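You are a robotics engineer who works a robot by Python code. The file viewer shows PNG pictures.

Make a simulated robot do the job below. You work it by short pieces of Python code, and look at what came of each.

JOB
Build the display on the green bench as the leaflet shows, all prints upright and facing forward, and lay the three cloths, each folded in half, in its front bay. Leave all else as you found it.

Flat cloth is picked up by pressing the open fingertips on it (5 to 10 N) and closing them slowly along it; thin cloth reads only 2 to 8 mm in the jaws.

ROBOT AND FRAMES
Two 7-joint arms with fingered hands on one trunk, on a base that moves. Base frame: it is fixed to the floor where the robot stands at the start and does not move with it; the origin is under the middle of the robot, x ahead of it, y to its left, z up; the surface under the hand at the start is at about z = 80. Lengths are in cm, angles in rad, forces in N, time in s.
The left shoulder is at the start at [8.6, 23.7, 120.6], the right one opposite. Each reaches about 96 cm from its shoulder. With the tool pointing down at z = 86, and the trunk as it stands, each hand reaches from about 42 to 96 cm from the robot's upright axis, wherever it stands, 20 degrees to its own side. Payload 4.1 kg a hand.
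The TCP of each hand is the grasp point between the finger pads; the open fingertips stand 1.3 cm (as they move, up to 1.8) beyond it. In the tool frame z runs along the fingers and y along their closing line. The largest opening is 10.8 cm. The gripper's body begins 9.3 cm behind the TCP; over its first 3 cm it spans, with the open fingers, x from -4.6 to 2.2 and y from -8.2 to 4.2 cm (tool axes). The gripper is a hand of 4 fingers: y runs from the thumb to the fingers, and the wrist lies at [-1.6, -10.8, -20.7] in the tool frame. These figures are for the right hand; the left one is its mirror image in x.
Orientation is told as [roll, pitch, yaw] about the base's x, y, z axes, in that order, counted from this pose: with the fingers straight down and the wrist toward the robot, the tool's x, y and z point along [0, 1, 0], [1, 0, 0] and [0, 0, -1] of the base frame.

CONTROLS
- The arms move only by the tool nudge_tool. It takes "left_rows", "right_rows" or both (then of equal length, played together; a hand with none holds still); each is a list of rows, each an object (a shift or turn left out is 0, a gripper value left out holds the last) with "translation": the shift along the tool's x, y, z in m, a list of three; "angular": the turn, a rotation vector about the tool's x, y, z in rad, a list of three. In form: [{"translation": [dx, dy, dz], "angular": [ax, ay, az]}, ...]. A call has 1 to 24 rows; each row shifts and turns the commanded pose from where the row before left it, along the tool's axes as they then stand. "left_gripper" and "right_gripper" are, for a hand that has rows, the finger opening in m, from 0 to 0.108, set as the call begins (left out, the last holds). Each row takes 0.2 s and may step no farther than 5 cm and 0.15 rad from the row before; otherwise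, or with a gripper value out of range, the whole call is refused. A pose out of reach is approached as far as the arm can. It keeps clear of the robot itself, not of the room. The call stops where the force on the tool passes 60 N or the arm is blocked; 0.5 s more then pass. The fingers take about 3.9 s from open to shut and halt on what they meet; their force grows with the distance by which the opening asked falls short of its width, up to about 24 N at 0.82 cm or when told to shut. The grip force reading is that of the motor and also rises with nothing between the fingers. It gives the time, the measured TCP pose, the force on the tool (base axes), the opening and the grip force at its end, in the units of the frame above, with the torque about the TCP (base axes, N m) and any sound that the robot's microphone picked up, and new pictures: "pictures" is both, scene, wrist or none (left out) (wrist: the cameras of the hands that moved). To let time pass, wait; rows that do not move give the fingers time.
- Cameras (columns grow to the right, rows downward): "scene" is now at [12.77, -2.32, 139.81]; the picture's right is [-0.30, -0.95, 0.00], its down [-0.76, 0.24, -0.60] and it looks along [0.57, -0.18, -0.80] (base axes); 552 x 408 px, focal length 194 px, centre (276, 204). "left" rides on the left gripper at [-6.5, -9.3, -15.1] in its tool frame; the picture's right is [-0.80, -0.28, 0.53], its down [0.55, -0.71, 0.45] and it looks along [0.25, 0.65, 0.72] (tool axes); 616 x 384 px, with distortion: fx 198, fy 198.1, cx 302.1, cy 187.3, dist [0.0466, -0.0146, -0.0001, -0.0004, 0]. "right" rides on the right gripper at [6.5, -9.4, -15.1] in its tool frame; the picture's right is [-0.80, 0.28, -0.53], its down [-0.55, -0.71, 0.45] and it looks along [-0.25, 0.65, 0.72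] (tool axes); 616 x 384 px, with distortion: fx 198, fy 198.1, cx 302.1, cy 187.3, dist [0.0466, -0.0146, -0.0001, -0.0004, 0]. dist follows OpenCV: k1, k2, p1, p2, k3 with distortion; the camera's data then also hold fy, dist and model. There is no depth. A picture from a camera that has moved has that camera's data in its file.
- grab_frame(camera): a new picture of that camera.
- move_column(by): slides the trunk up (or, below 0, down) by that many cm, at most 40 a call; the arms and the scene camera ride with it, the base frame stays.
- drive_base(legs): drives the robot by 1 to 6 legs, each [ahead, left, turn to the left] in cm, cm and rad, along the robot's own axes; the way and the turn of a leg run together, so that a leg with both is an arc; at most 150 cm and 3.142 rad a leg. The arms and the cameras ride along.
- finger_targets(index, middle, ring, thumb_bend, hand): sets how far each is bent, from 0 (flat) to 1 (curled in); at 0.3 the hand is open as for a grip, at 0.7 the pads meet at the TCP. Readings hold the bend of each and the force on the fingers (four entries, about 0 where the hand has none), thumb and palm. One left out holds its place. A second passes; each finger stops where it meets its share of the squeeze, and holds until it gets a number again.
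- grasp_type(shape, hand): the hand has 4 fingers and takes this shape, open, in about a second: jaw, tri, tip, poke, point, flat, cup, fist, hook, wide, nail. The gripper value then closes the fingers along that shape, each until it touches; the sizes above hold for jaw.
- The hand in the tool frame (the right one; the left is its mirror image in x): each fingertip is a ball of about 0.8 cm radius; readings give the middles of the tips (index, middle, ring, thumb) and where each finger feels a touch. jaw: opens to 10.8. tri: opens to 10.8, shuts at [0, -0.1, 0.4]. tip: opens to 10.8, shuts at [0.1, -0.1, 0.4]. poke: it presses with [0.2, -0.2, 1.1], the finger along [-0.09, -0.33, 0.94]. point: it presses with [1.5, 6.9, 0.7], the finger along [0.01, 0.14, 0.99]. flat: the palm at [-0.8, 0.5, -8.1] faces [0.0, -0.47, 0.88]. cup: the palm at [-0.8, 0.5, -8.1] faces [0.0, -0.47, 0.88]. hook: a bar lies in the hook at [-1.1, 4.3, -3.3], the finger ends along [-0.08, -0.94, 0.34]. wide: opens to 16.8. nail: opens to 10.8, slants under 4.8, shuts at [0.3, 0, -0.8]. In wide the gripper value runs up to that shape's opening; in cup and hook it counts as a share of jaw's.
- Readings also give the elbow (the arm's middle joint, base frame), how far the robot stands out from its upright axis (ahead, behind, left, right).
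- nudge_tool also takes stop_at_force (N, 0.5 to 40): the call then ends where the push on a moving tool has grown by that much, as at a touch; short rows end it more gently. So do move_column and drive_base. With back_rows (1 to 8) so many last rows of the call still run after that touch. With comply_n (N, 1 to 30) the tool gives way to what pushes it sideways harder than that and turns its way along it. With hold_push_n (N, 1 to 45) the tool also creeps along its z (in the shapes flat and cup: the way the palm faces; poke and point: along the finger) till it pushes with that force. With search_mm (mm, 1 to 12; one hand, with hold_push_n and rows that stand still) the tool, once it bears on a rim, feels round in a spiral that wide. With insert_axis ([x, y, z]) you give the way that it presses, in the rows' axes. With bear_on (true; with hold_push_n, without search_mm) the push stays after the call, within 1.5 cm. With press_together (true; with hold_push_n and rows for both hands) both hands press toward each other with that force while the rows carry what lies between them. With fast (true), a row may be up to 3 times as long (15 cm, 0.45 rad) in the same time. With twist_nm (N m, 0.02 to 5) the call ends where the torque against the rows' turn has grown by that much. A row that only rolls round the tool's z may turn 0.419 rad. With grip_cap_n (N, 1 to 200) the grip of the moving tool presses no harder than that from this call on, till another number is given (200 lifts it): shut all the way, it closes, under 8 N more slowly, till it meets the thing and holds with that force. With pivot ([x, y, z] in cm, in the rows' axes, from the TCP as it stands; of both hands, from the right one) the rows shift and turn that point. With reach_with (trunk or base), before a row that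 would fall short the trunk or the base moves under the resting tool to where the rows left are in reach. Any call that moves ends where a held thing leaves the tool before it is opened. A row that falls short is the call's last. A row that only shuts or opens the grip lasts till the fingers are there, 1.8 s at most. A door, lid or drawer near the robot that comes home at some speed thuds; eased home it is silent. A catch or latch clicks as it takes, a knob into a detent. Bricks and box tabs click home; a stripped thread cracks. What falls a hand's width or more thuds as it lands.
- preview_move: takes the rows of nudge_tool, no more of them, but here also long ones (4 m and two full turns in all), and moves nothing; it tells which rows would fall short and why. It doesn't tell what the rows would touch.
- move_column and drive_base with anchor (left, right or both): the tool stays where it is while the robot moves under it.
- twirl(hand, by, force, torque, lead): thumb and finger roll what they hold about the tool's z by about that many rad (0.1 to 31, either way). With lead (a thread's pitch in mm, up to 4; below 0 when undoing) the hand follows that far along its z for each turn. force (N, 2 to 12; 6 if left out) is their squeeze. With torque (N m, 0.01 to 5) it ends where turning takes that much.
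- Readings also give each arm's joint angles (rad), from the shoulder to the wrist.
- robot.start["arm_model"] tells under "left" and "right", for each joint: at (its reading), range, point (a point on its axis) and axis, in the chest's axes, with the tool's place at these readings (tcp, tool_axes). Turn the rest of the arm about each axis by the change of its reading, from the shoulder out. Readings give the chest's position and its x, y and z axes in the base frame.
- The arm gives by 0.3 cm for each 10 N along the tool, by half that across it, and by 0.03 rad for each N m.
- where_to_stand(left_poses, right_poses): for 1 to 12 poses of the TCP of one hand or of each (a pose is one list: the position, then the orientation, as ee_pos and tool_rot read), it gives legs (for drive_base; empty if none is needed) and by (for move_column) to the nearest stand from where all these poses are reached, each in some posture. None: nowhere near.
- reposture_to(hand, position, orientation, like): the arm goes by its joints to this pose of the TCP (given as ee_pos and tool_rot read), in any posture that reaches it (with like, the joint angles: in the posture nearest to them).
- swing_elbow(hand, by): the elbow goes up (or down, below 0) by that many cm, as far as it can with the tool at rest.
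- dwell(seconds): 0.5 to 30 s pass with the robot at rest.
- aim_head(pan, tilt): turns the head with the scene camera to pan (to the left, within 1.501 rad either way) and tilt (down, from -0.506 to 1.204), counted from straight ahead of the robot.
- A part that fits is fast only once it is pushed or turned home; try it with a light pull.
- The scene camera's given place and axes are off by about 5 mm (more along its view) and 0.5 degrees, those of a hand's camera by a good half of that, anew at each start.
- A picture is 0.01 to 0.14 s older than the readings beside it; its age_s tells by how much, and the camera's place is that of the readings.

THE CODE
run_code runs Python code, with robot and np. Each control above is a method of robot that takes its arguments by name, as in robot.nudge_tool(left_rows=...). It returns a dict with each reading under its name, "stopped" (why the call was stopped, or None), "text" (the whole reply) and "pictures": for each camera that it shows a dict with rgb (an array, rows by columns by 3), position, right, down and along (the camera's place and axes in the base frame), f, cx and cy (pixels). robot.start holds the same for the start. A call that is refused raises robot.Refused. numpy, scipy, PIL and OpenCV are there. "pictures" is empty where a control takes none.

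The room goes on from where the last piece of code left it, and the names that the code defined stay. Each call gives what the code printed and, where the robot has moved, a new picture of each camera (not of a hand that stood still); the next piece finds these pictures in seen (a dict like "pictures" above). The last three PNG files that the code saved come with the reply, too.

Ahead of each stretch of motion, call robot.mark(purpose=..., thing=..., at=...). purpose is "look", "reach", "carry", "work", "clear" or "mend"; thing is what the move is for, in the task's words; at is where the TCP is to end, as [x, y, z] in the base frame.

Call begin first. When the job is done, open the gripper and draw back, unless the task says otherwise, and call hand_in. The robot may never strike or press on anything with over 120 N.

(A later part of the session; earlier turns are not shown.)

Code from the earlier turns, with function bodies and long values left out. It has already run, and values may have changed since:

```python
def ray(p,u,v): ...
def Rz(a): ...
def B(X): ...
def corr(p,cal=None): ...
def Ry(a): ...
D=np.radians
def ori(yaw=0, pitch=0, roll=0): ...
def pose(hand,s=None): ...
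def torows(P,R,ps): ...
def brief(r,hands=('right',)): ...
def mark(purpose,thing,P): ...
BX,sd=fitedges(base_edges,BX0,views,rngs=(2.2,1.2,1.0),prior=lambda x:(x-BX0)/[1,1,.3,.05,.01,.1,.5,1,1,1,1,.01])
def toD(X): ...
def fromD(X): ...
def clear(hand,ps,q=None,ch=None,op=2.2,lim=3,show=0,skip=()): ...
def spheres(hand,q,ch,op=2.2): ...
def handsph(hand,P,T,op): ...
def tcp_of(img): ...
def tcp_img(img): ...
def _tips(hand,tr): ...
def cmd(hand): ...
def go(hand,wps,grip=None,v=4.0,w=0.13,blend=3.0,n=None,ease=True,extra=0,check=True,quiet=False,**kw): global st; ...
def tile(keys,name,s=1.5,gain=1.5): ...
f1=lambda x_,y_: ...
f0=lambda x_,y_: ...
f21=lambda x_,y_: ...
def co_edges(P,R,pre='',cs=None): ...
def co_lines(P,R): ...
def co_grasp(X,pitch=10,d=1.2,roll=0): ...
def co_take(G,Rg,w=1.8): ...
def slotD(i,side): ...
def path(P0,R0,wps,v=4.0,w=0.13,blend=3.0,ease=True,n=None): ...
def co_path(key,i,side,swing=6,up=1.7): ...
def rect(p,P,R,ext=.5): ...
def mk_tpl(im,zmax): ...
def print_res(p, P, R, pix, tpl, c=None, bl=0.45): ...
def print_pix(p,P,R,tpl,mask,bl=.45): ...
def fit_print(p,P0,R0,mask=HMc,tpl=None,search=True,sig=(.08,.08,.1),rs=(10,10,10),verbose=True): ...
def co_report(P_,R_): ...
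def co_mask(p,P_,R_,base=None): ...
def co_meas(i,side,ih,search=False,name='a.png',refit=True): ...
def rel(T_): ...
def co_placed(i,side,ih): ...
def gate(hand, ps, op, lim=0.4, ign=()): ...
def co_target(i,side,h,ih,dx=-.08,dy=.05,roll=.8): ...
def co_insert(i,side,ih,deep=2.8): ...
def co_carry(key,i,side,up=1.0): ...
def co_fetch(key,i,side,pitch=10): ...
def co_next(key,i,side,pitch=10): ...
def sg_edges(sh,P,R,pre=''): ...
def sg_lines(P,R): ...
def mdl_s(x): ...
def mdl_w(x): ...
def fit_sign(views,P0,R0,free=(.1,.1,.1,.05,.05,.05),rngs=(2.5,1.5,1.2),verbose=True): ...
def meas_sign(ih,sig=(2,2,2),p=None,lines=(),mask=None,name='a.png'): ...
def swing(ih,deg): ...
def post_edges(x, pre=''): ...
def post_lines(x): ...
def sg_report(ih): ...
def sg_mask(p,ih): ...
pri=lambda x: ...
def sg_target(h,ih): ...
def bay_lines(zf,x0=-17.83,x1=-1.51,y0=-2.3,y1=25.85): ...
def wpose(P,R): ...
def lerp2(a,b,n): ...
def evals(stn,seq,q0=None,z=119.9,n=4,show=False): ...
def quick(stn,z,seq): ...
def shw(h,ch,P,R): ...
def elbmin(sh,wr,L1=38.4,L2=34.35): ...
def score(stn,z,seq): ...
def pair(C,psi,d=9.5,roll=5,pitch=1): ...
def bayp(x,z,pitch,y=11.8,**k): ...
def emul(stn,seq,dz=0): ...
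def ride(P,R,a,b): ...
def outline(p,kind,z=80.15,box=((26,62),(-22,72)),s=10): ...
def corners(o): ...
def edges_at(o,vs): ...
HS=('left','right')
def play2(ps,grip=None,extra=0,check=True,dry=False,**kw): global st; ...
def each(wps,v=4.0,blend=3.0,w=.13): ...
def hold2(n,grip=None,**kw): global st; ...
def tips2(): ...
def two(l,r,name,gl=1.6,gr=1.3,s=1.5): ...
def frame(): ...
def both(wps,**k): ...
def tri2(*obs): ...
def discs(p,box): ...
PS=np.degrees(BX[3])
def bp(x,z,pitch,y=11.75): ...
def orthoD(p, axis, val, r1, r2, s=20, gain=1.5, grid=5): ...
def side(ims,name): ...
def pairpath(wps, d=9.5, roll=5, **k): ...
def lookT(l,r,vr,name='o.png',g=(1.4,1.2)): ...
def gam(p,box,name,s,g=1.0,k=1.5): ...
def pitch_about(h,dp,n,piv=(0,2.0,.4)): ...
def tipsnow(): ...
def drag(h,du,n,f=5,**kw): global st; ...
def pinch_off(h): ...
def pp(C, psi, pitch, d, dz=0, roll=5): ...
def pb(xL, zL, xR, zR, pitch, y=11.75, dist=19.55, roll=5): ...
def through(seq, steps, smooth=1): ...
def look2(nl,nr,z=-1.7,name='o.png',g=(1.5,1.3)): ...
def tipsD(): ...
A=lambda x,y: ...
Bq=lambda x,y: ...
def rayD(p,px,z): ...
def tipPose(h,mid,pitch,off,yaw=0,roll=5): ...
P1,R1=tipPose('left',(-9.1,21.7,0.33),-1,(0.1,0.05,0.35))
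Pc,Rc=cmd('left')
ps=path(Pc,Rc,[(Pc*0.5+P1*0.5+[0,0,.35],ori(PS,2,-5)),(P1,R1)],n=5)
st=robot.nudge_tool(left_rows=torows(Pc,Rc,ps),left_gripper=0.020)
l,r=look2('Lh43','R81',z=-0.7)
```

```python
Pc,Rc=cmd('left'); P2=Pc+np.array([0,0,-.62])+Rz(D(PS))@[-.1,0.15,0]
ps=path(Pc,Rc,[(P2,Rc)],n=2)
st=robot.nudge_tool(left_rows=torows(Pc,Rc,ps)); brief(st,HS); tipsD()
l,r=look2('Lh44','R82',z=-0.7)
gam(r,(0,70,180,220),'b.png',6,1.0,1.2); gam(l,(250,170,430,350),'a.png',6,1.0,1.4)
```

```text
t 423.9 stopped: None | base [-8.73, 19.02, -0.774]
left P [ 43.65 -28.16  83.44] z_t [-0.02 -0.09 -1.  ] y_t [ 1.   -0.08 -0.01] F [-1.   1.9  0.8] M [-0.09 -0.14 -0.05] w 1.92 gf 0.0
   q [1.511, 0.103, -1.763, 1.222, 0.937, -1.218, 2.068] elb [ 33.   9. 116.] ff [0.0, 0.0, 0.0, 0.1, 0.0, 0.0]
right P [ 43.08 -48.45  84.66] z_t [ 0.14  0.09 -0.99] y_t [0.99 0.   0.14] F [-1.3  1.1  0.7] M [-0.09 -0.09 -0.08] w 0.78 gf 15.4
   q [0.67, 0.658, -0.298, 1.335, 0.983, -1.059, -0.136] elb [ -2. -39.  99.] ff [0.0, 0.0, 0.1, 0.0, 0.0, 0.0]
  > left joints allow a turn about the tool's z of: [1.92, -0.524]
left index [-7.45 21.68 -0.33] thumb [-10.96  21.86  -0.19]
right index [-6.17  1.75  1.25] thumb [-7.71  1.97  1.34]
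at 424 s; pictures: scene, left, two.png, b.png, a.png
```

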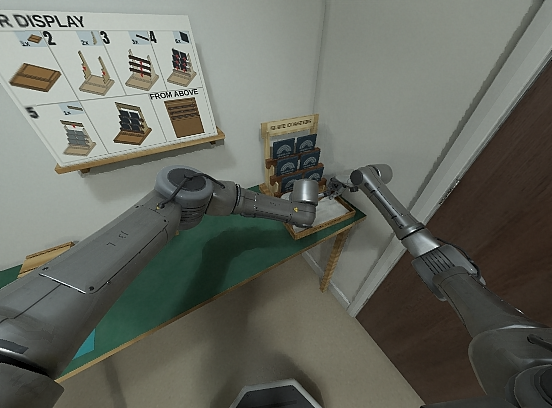

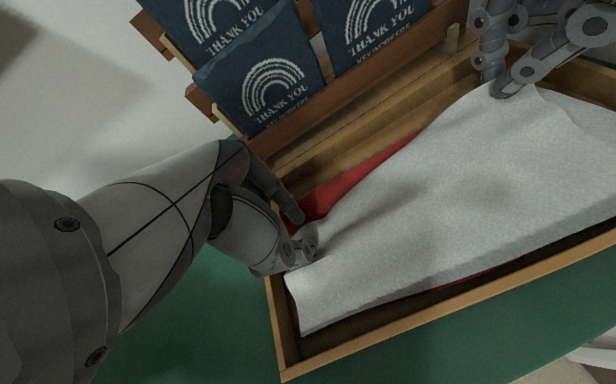

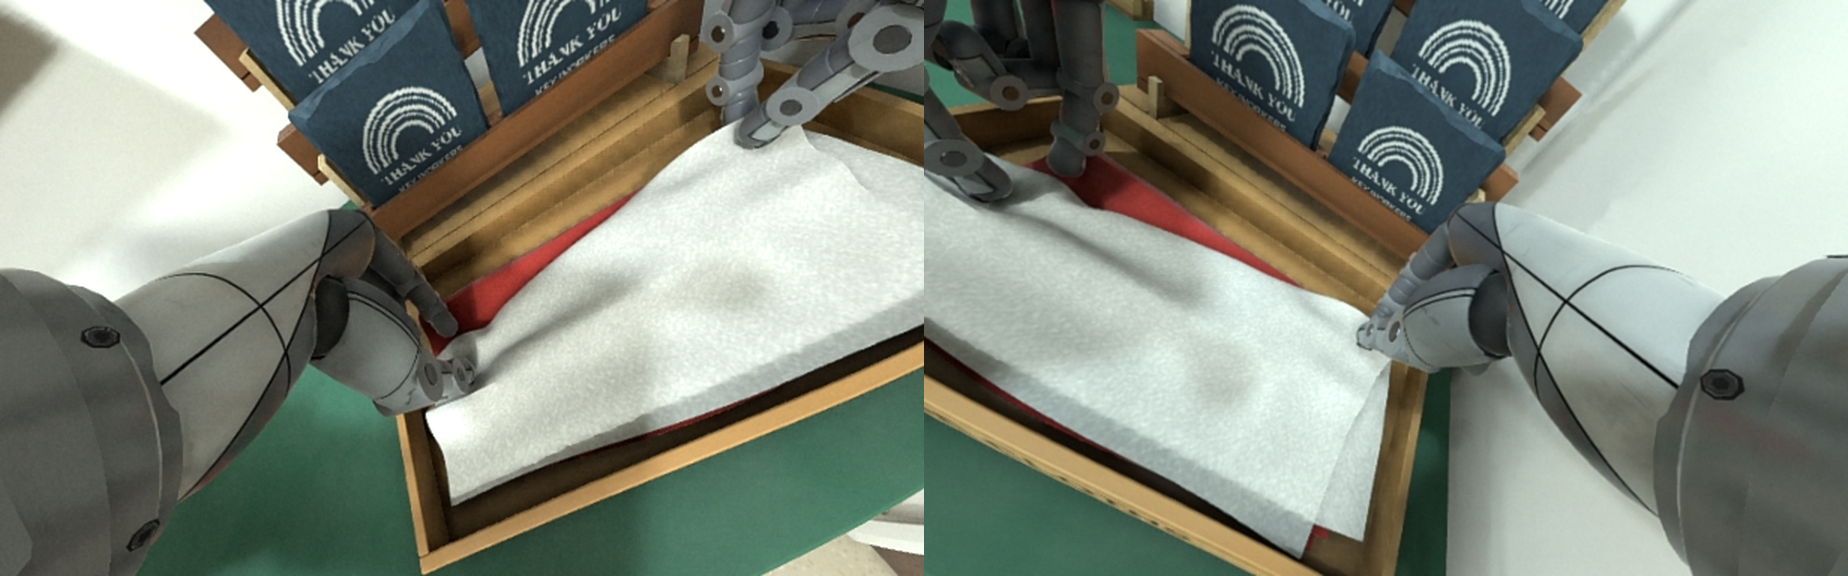

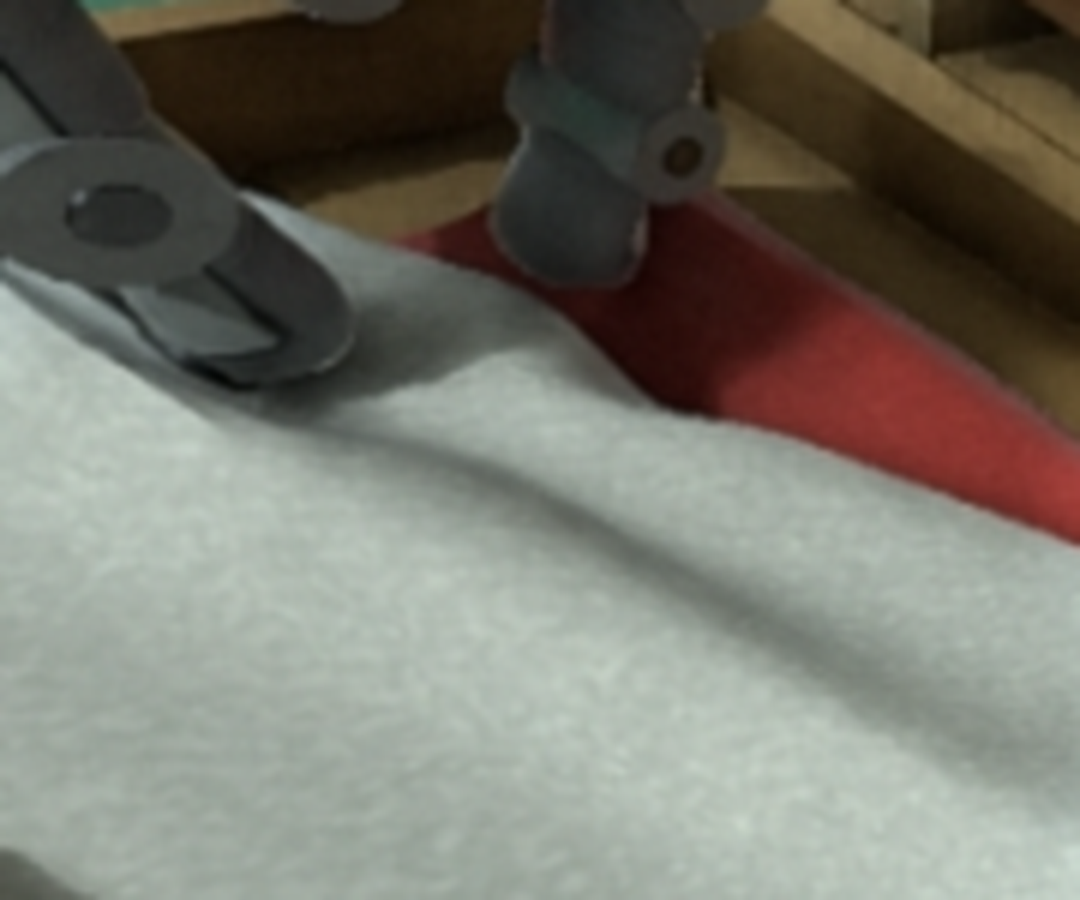

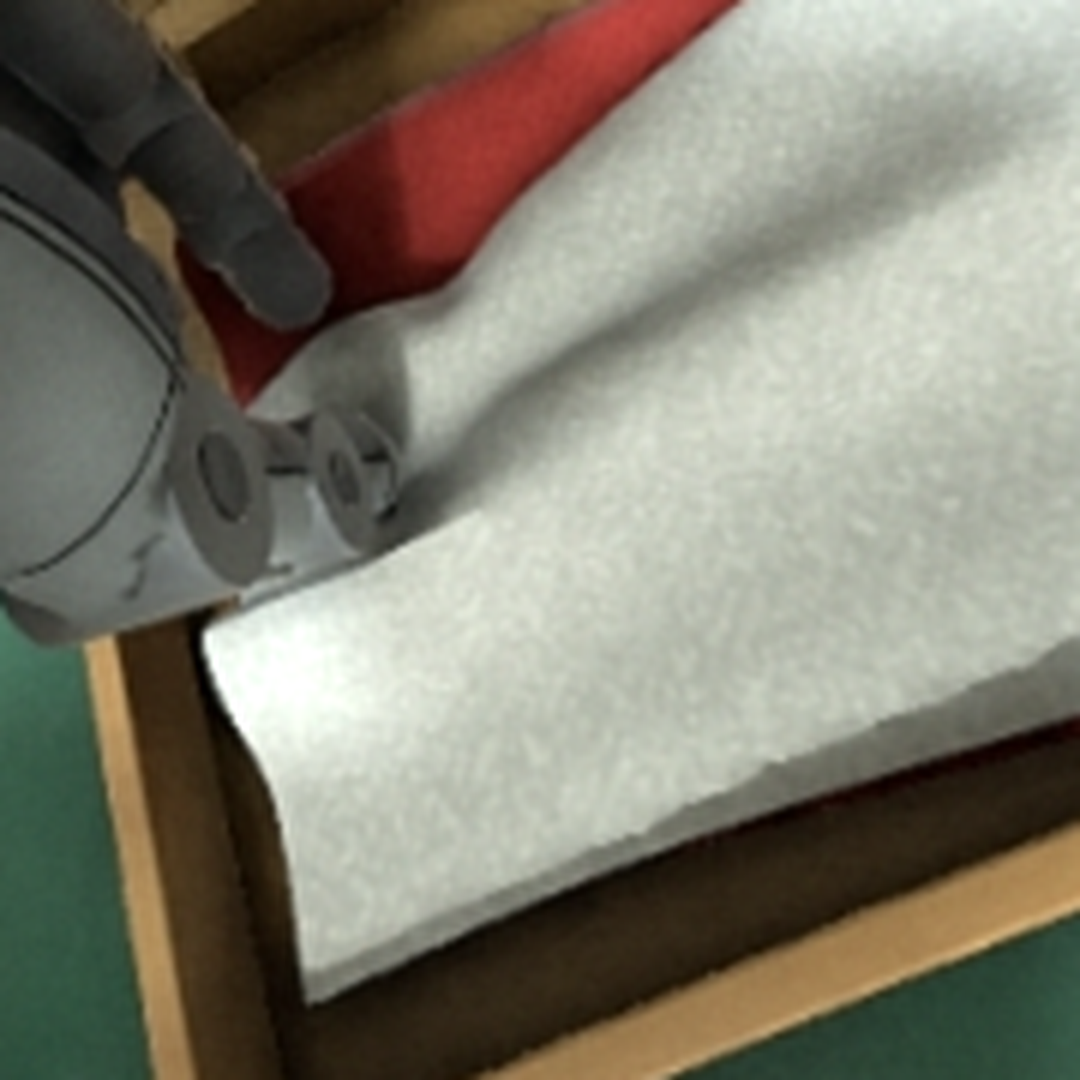

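```python
Pc,Rc=cmd('left'); P3=Pc+Rz(D(PS))@[-.7,0,0]
ps=path(Pc,Rc,[(P3,Rc)],n=3)
st=robot.nudge_tool(left_rows=torows(Pc,Rc,ps)+[{'translation':[0,0,0]}]*4,left_gripper=0.0); brief(st,HS); tipsD()
T_=np.array(st['left_fingertips']); print(np.linalg.norm(T_[0]-T_[3]))
l,r=look2('Lh45','R83',z=-0.7)
gam(r,(0,70,180,220),'b.png',6,1.0,1.2); gam(l,(250,170,430,350),'a.png',6,1.0,1.4)
```

```text
t 425.8 stopped: None | base [-8.73, 19.02, -0.774]
left P [ 42.97 -28.12  83.5 ] z_t [-0.02 -0.09 -1.  ] y_t [ 1.   -0.08 -0.01] F [-0.3  2.  -0.3] M [ 0.02 -0.25 -0.08] w 0.0 gf 15.0
   q [1.513, 0.105, -1.759, 1.243, 0.93, -1.234, 2.084] elb [ 33.   9. 116.] ff [0.0, 0.0, 0.0, 0.0, 0.1, 0.0]
right P [ 43.08 -48.45  84.66] z_t [ 0.14  0.09 -0.99] y_t [0.99 0.   0.14] F [-1.3  1.1  0.7] M [-0.09 -0.08 -0.07] w 0.78 gf 15.2
   q [0.67, 0.658, -0.298, 1.335, 0.983, -1.059, -0.136] elb [ -2. -39.  99.] ff [0.0, 0.0, 0.1, 0.0, 0.0, 0.1]
  > left_mean force: [0.48, 2.0, -0.33]
  > right_mean force: [-0.73, 1.52, 0.76]
  > left joints allow a turn about the tool's z of: [2.094, -0.524]
left index [-9.41 21.52 -0.35] thumb [-10.72  21.66  -0.28]
right index [-6.17  1.75  1.25] thumb [-7.71  1.97  1.34]
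1.327742444904131
at 426 s; pictures: scene, left, two.png, b.png, a.png
```

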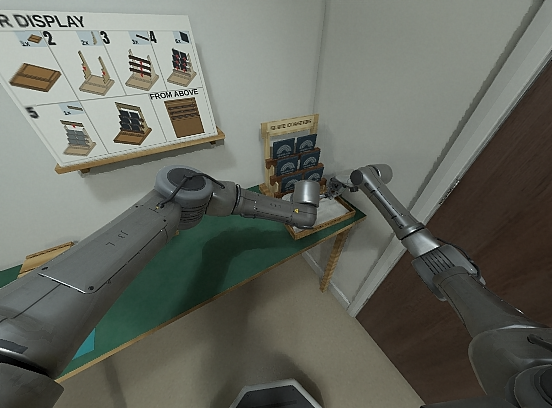

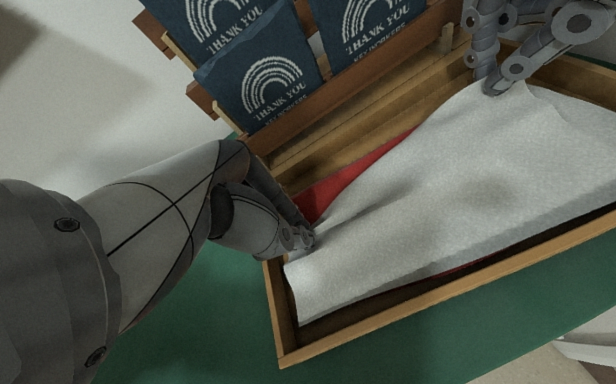

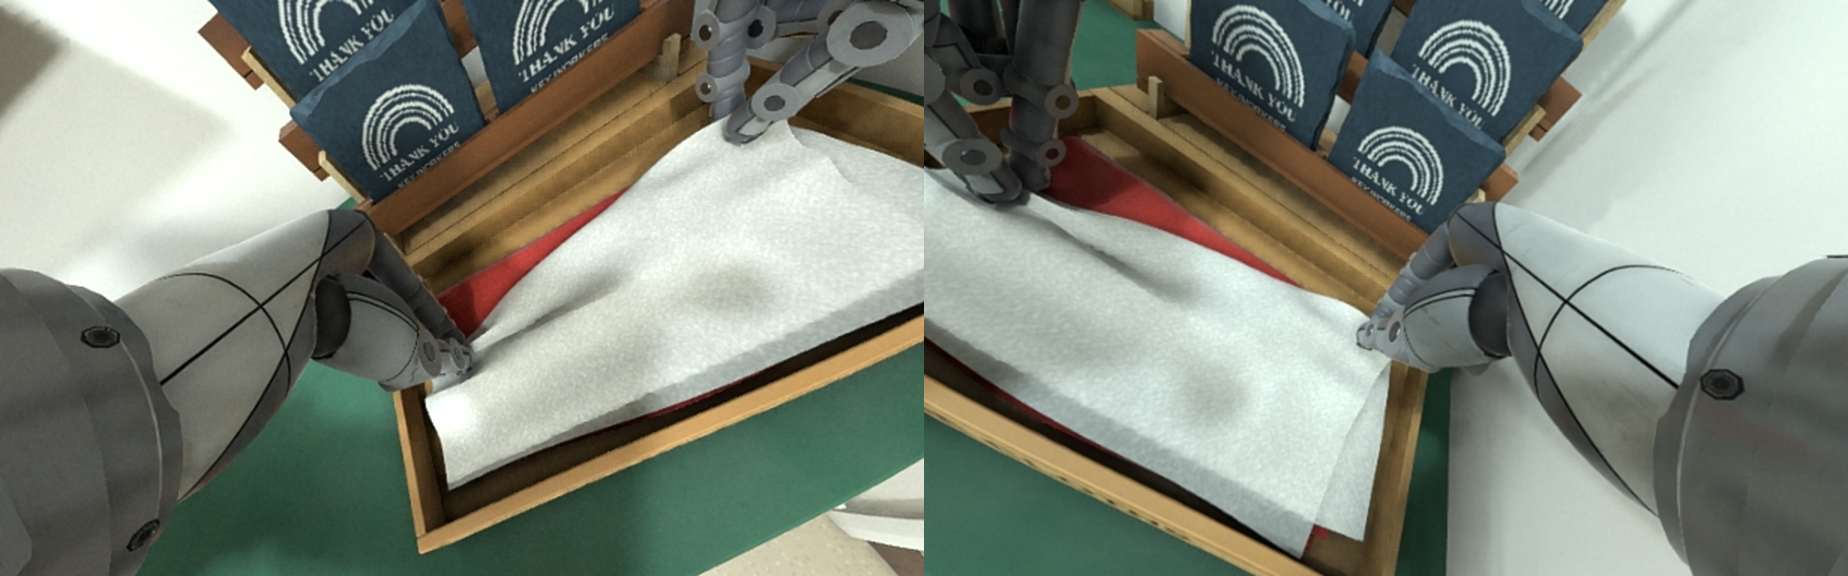

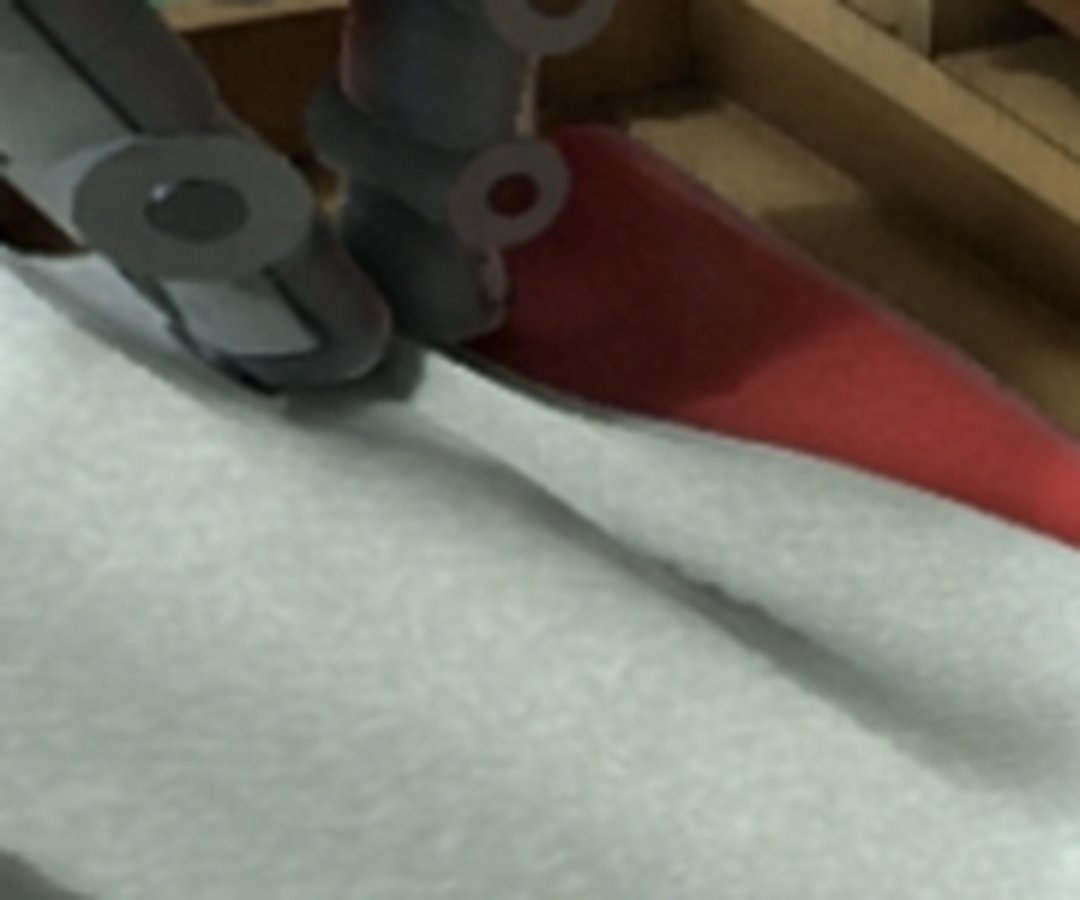

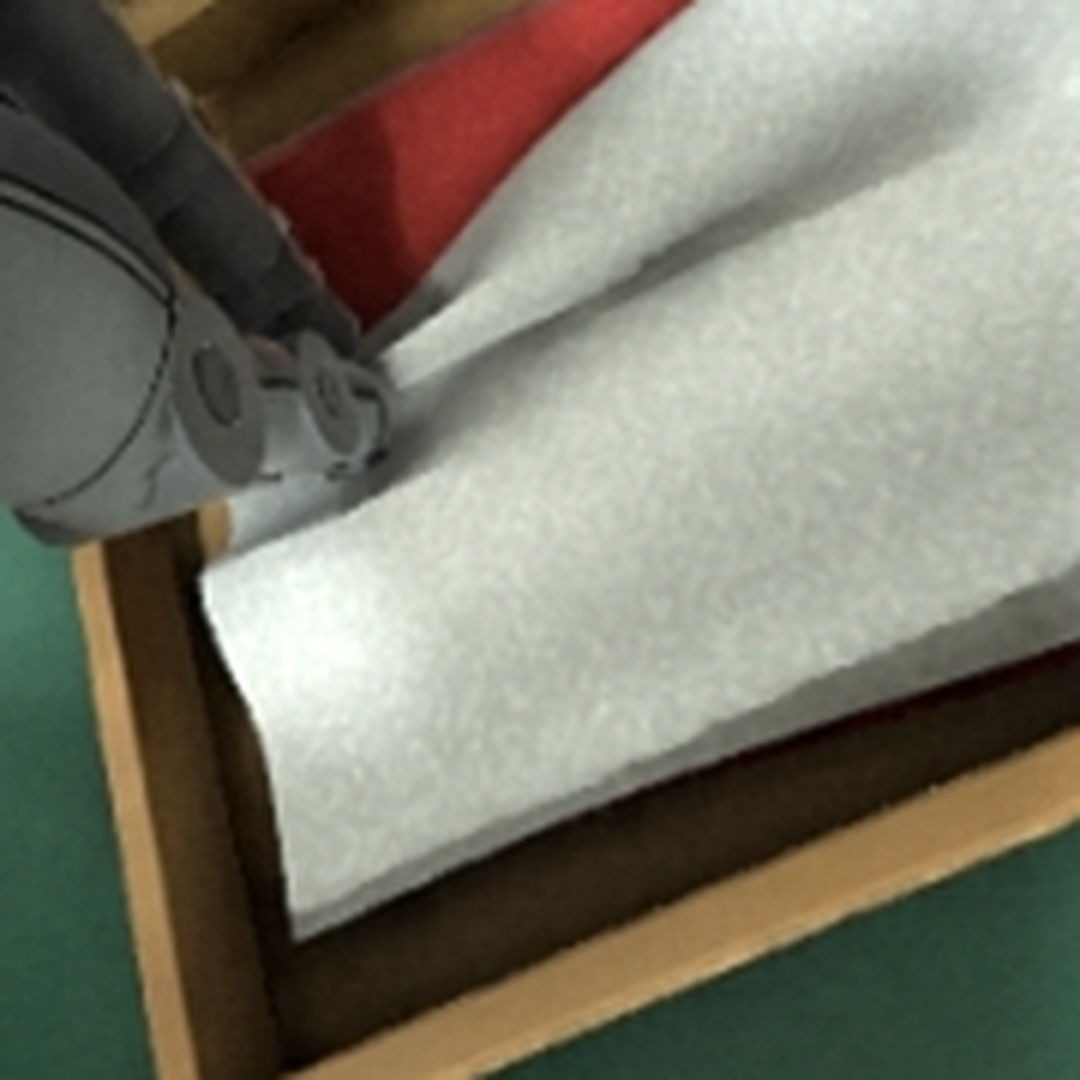

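```python
PO={h:pinch_off(h) for h in HS}; print(PO)
def pin(h): P,R=pose(h); return toD(P+R@pinch_off(h))
Pc,Rc=cmd('left'); P4,R4=tipPose('left',(-10.3,21.0,4.6),3,PO['left'])
ps=path(Pc,Rc,[(P4,R4)],n=6)
st=robot.nudge_tool(left_rows=torows(Pc,Rc,ps)); brief(st,HS); tipsD()
T_=np.array(st['left_fingertips']); print(np.linalg.norm(T_[0]-T_[3]))
l,r=look2('Lh46','R84',z=-1.2)
```

```text
{'left': array([-0.14, -0.19,  0.47]), 'right': array([0.23, 1.26, 0.21])}
t 427.4 stopped: None | base [-8.73, 19.02, -0.774]
left P [ 42.68 -28.65  88.4 ] z_t [ 0.04 -0.09 -0.99] y_t [ 1.   -0.08  0.05] F [0.2 1.1 0.3] M [-0.15 -0.01 -0.3 ] w 0.0 gf 15.3
   q [1.59, 0.129, -1.74, 1.323, 0.932, -1.309, 2.117] elb [ 33.   9. 119.] ff [0.0, 0.1, 0.0, 0.0, 0.0, 0.1]
right P [ 43.08 -48.44  84.67] z_t [ 0.14  0.09 -0.99] y_t [0.99 0.   0.14] F [-1.2  1.3  0.7] M [-0.09 -0.08 -0.08] w 0.78 gf 15.7
   q [0.67, 0.658, -0.298, 1.337, 0.983, -1.061, -0.134] elb [ -2. -39.  99.] ff [0.1, 0.1, 0.0, 0.0, 0.1, 0.0]
  > left joints allow a turn about the tool's z of: [2.269, -0.698]
left index [-9.62 20.97  4.58] thumb [-10.94  21.11   4.56]
right index [-6.17  1.76  1.26] thumb [-7.71  1.99  1.35]
1.327742444904131
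at 428 s; pictures: scene, left, o.png, two.png
```

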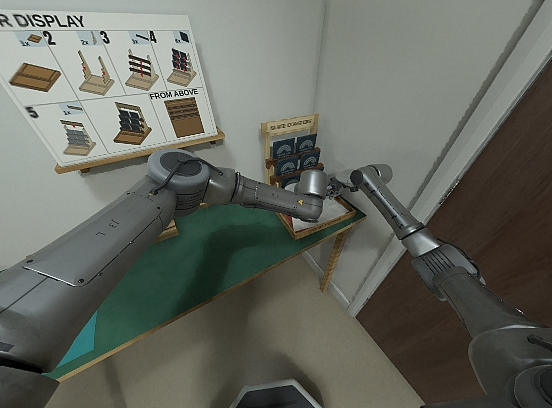

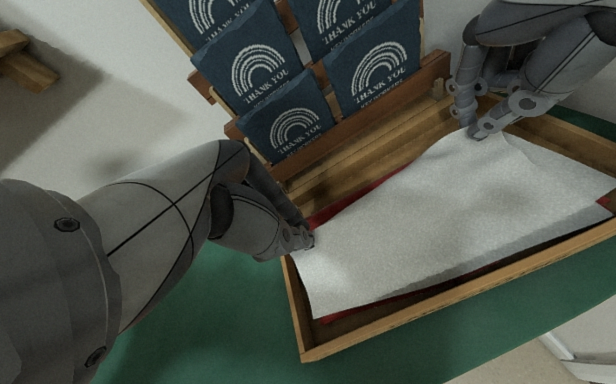

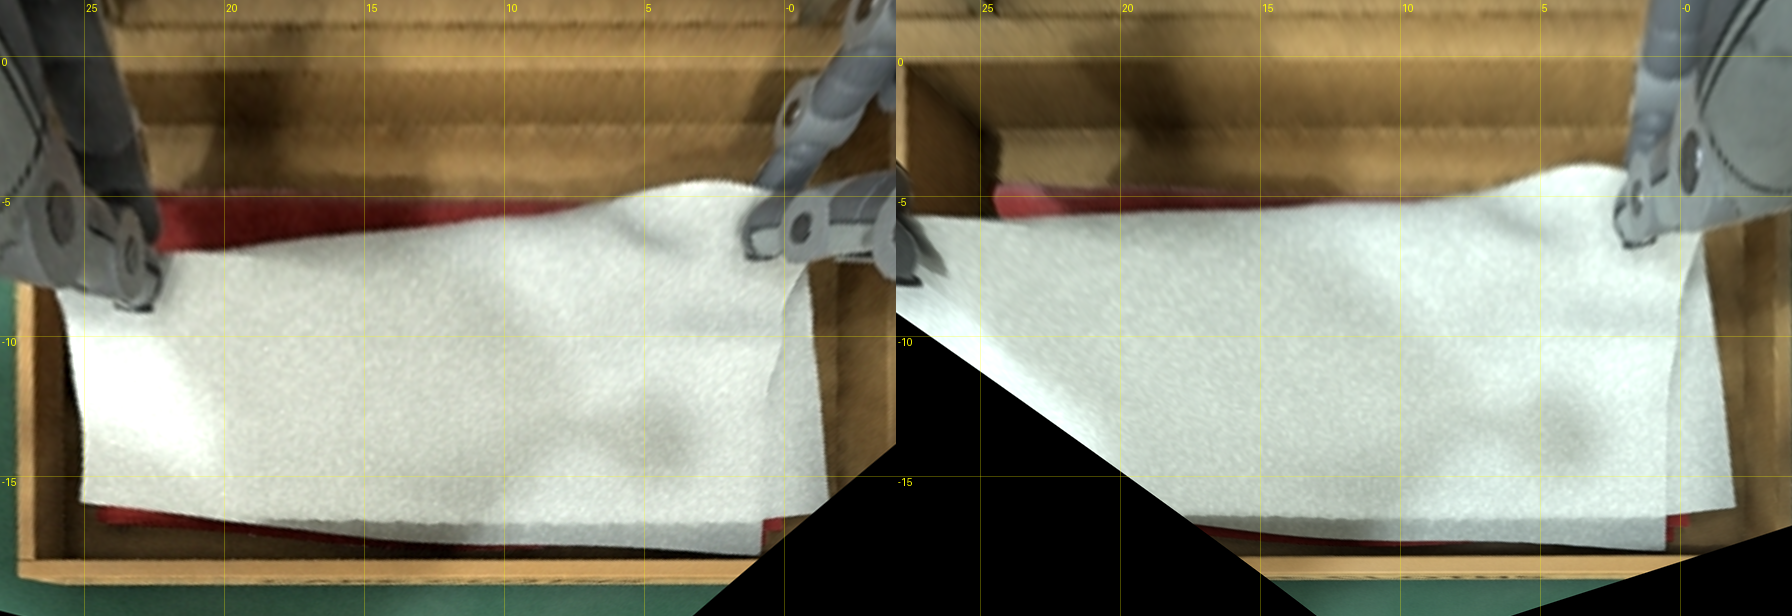

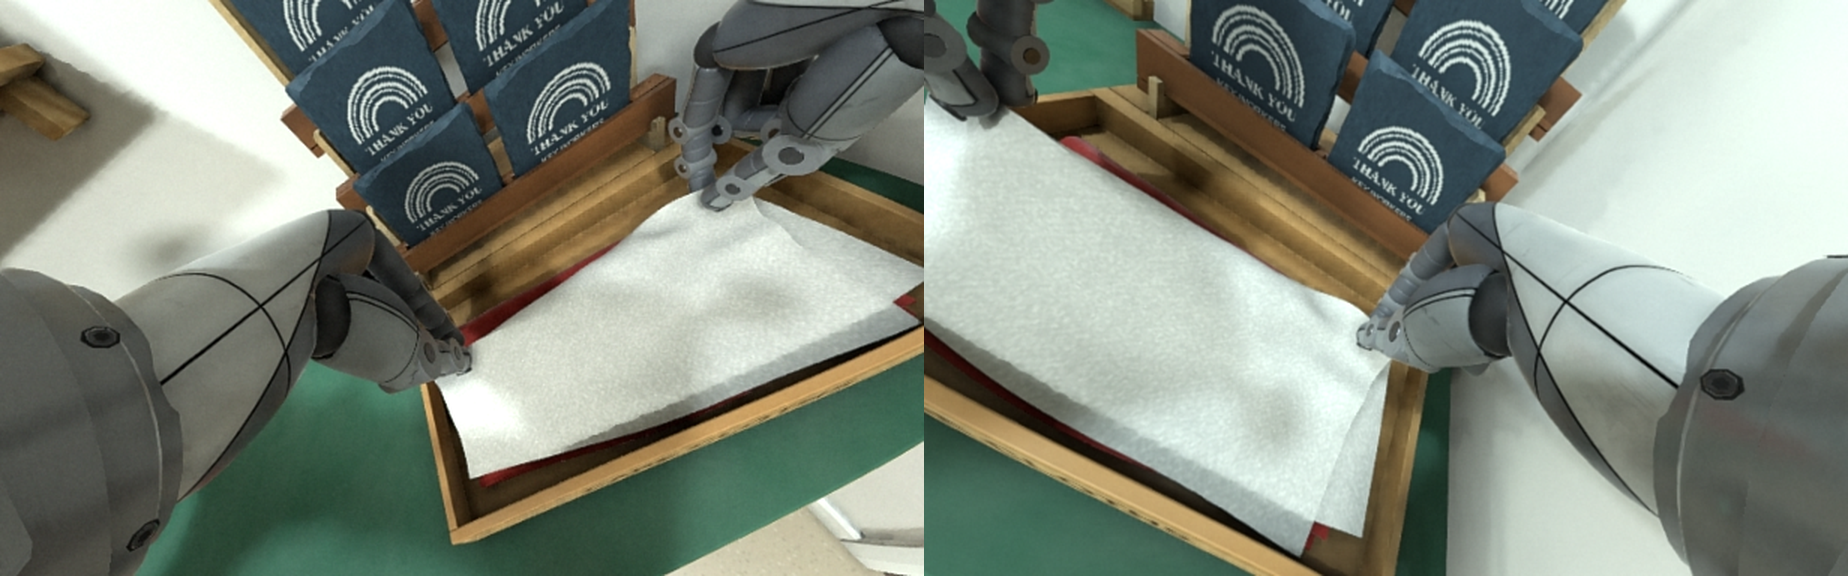

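```python
Pc,Rc=cmd('left')
w1=tipPose('left',(-7.9,21.55,2.9),9,PO['left']); w2=tipPose('left',(-7.3,21.7,1.2),14,PO['left'])
ps=path(Pc,Rc,[w1,w2],n=8,blend=1.5)
clear('left',ps,op=0.5,lim=2.5)
st=robot.nudge_tool(left_rows=torows(Pc,Rc,ps)); brief(st,HS); tipsD()
l,r=look2('Lh47','R85',z=-0.9)
```

```text
rows 8 ikerr 0.0 [(('tip', 'wL'), (1.2, 7)), (('dip', 'wL'), (2.1, 7))]
t 429.8 stopped: None | base [-8.73, 19.02, -0.774]
left P [ 45.59 -28.15  85.  ] z_t [ 0.23 -0.1  -0.97] y_t [ 0.97 -0.08  0.24] F [0.2 0.3 1.1] M [-0.1   0.01 -0.01] w 0.0 gf 14.8
   q [1.541, 0.08, -1.881, 1.257, 0.742, -1.304, 2.234] elb [ 32.   8. 116.] ff [0.0, 0.0, 0.0, 0.0, 0.0, 0.0]
right P [ 43.08 -48.45  84.66] z_t [ 0.14  0.09 -0.99] y_t [0.99 0.   0.14] F [0.  1.4 1.1] M [ 0.06  0.13 -0.03] w 0.78 gf 15.1
   q [0.67, 0.658, -0.298, 1.335, 0.983, -1.059, -0.136] elb [ -2. -39.  99.] ff [0.0, 0.0, 0.1, 0.0, 0.1, 0.0]
  > left joints allow a turn about the tool's z of: [2.269, -0.698]
left index [-6.67 21.69  1.29] thumb [-7.97 21.83  1.01]
right index [-6.17  1.75  1.25] thumb [-7.71  1.97  1.34]
at 430 s; pictures: scene, left, o.png, two.png
```

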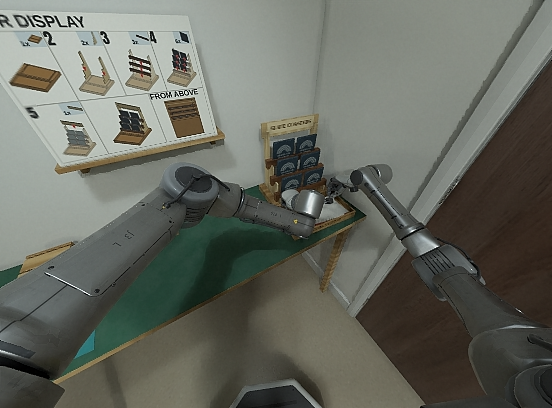

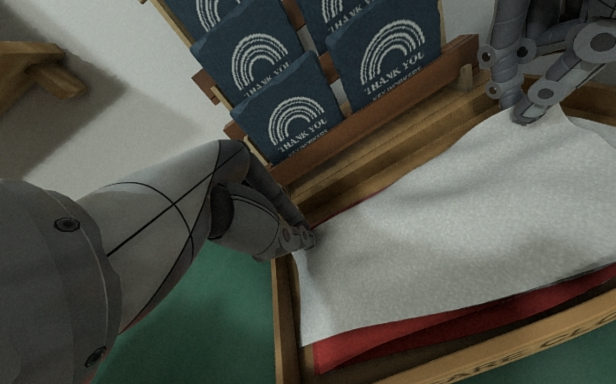

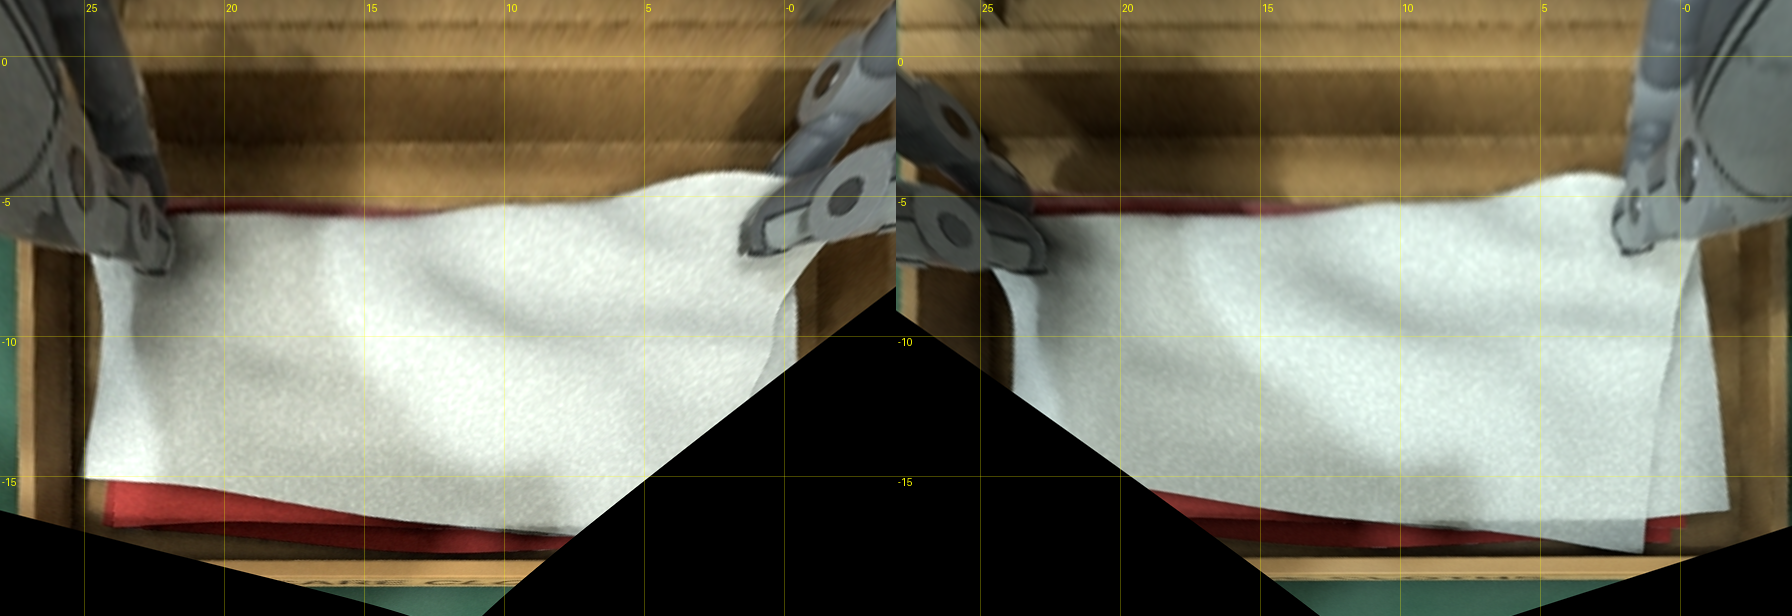

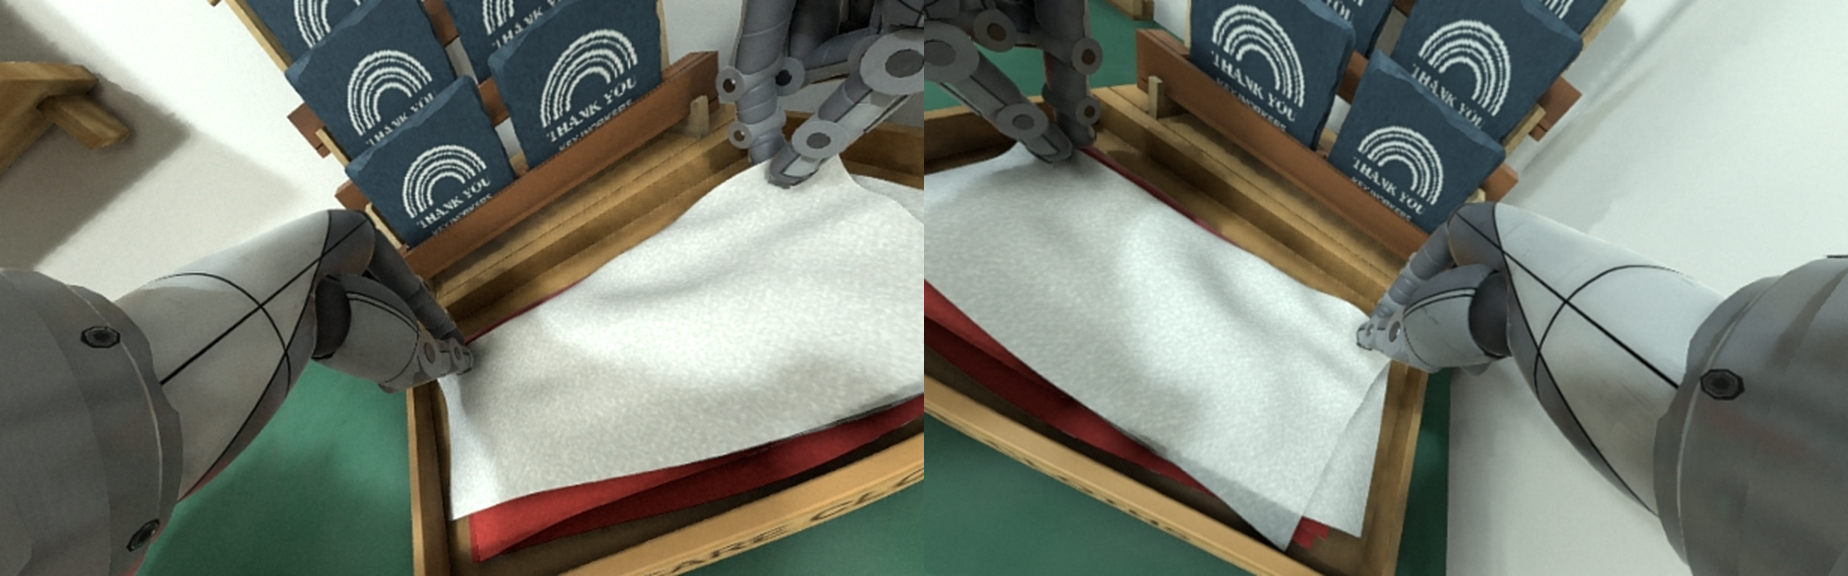

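```python
Pc,Rc=cmd('left')
w1=tipPose('left',(-8.2,21.65,0.35),11,PO['left']); w2=tipPose('left',(-11.3,21.35,0.2),2,PO['left'])
ps=path(Pc,Rc,[w1,w2],n=7,blend=1.0)
clear('left',ps,op=0.5,lim=2.5)
st=robot.nudge_tool(left_rows=torows(Pc,Rc,ps)); brief(st,HS); tipsD()
l,r=look2('Lh48','R86',z=-0.7)
gam(r,(0,70,180,220),'b.png',6,1.0,1.2)
```

```text
rows 7 ikerr 0.0 [(('tip', 'wL'), (0.6, 2)), (('dip', 'wL'), (1.0, 5)), (('tip', 'floor'), (1.7, 6)), (('ttip', 'floor'), (1.8, 2)), (('mid', 'wL'), (1.8, 6)), (('dip', 'floor'), (2.5, 6))]
t 431.6 stopped: None | base [-8.73, 19.02, -0.774]
left P [ 41.72 -28.2   84.03] z_t [ 0.03 -0.09 -1.  ] y_t [ 1.   -0.08  0.03] F [1.1 1.  0.1] M [-0.15  0.03 -0.14] w 0.0 gf 14.7
   q [1.525, 0.098, -1.775, 1.292, 0.89, -1.281, 2.145] elb [ 33.   8. 116.] ff [0.1, 0.0, 0.0, 0.1, 0.1, 0.0]
right P [ 43.08 -48.45  84.66] z_t [ 0.14  0.09 -0.99] y_t [0.99 0.   0.14] F [-0.   1.5  1. ] M [ 0.06  0.12 -0.03] w 0.78 gf 14.7
   q [0.67, 0.658, -0.298, 1.335, 0.983, -1.059, -0.136] elb [ -2. -39.  99.] ff [0.1, 0.0, 0.0, 0.0, 0.0, 0.0]
  > left joints allow a turn about the tool's z of: [2.269, -0.698]
left index [-10.7   21.33   0.29] thumb [-11.93  21.49   0.21]
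right index [-6.17  1.75  1.25] thumb [-7.71  1.97  1.34]
at 432 s; pictures: scene, left, o.png, two.png, b.png
```

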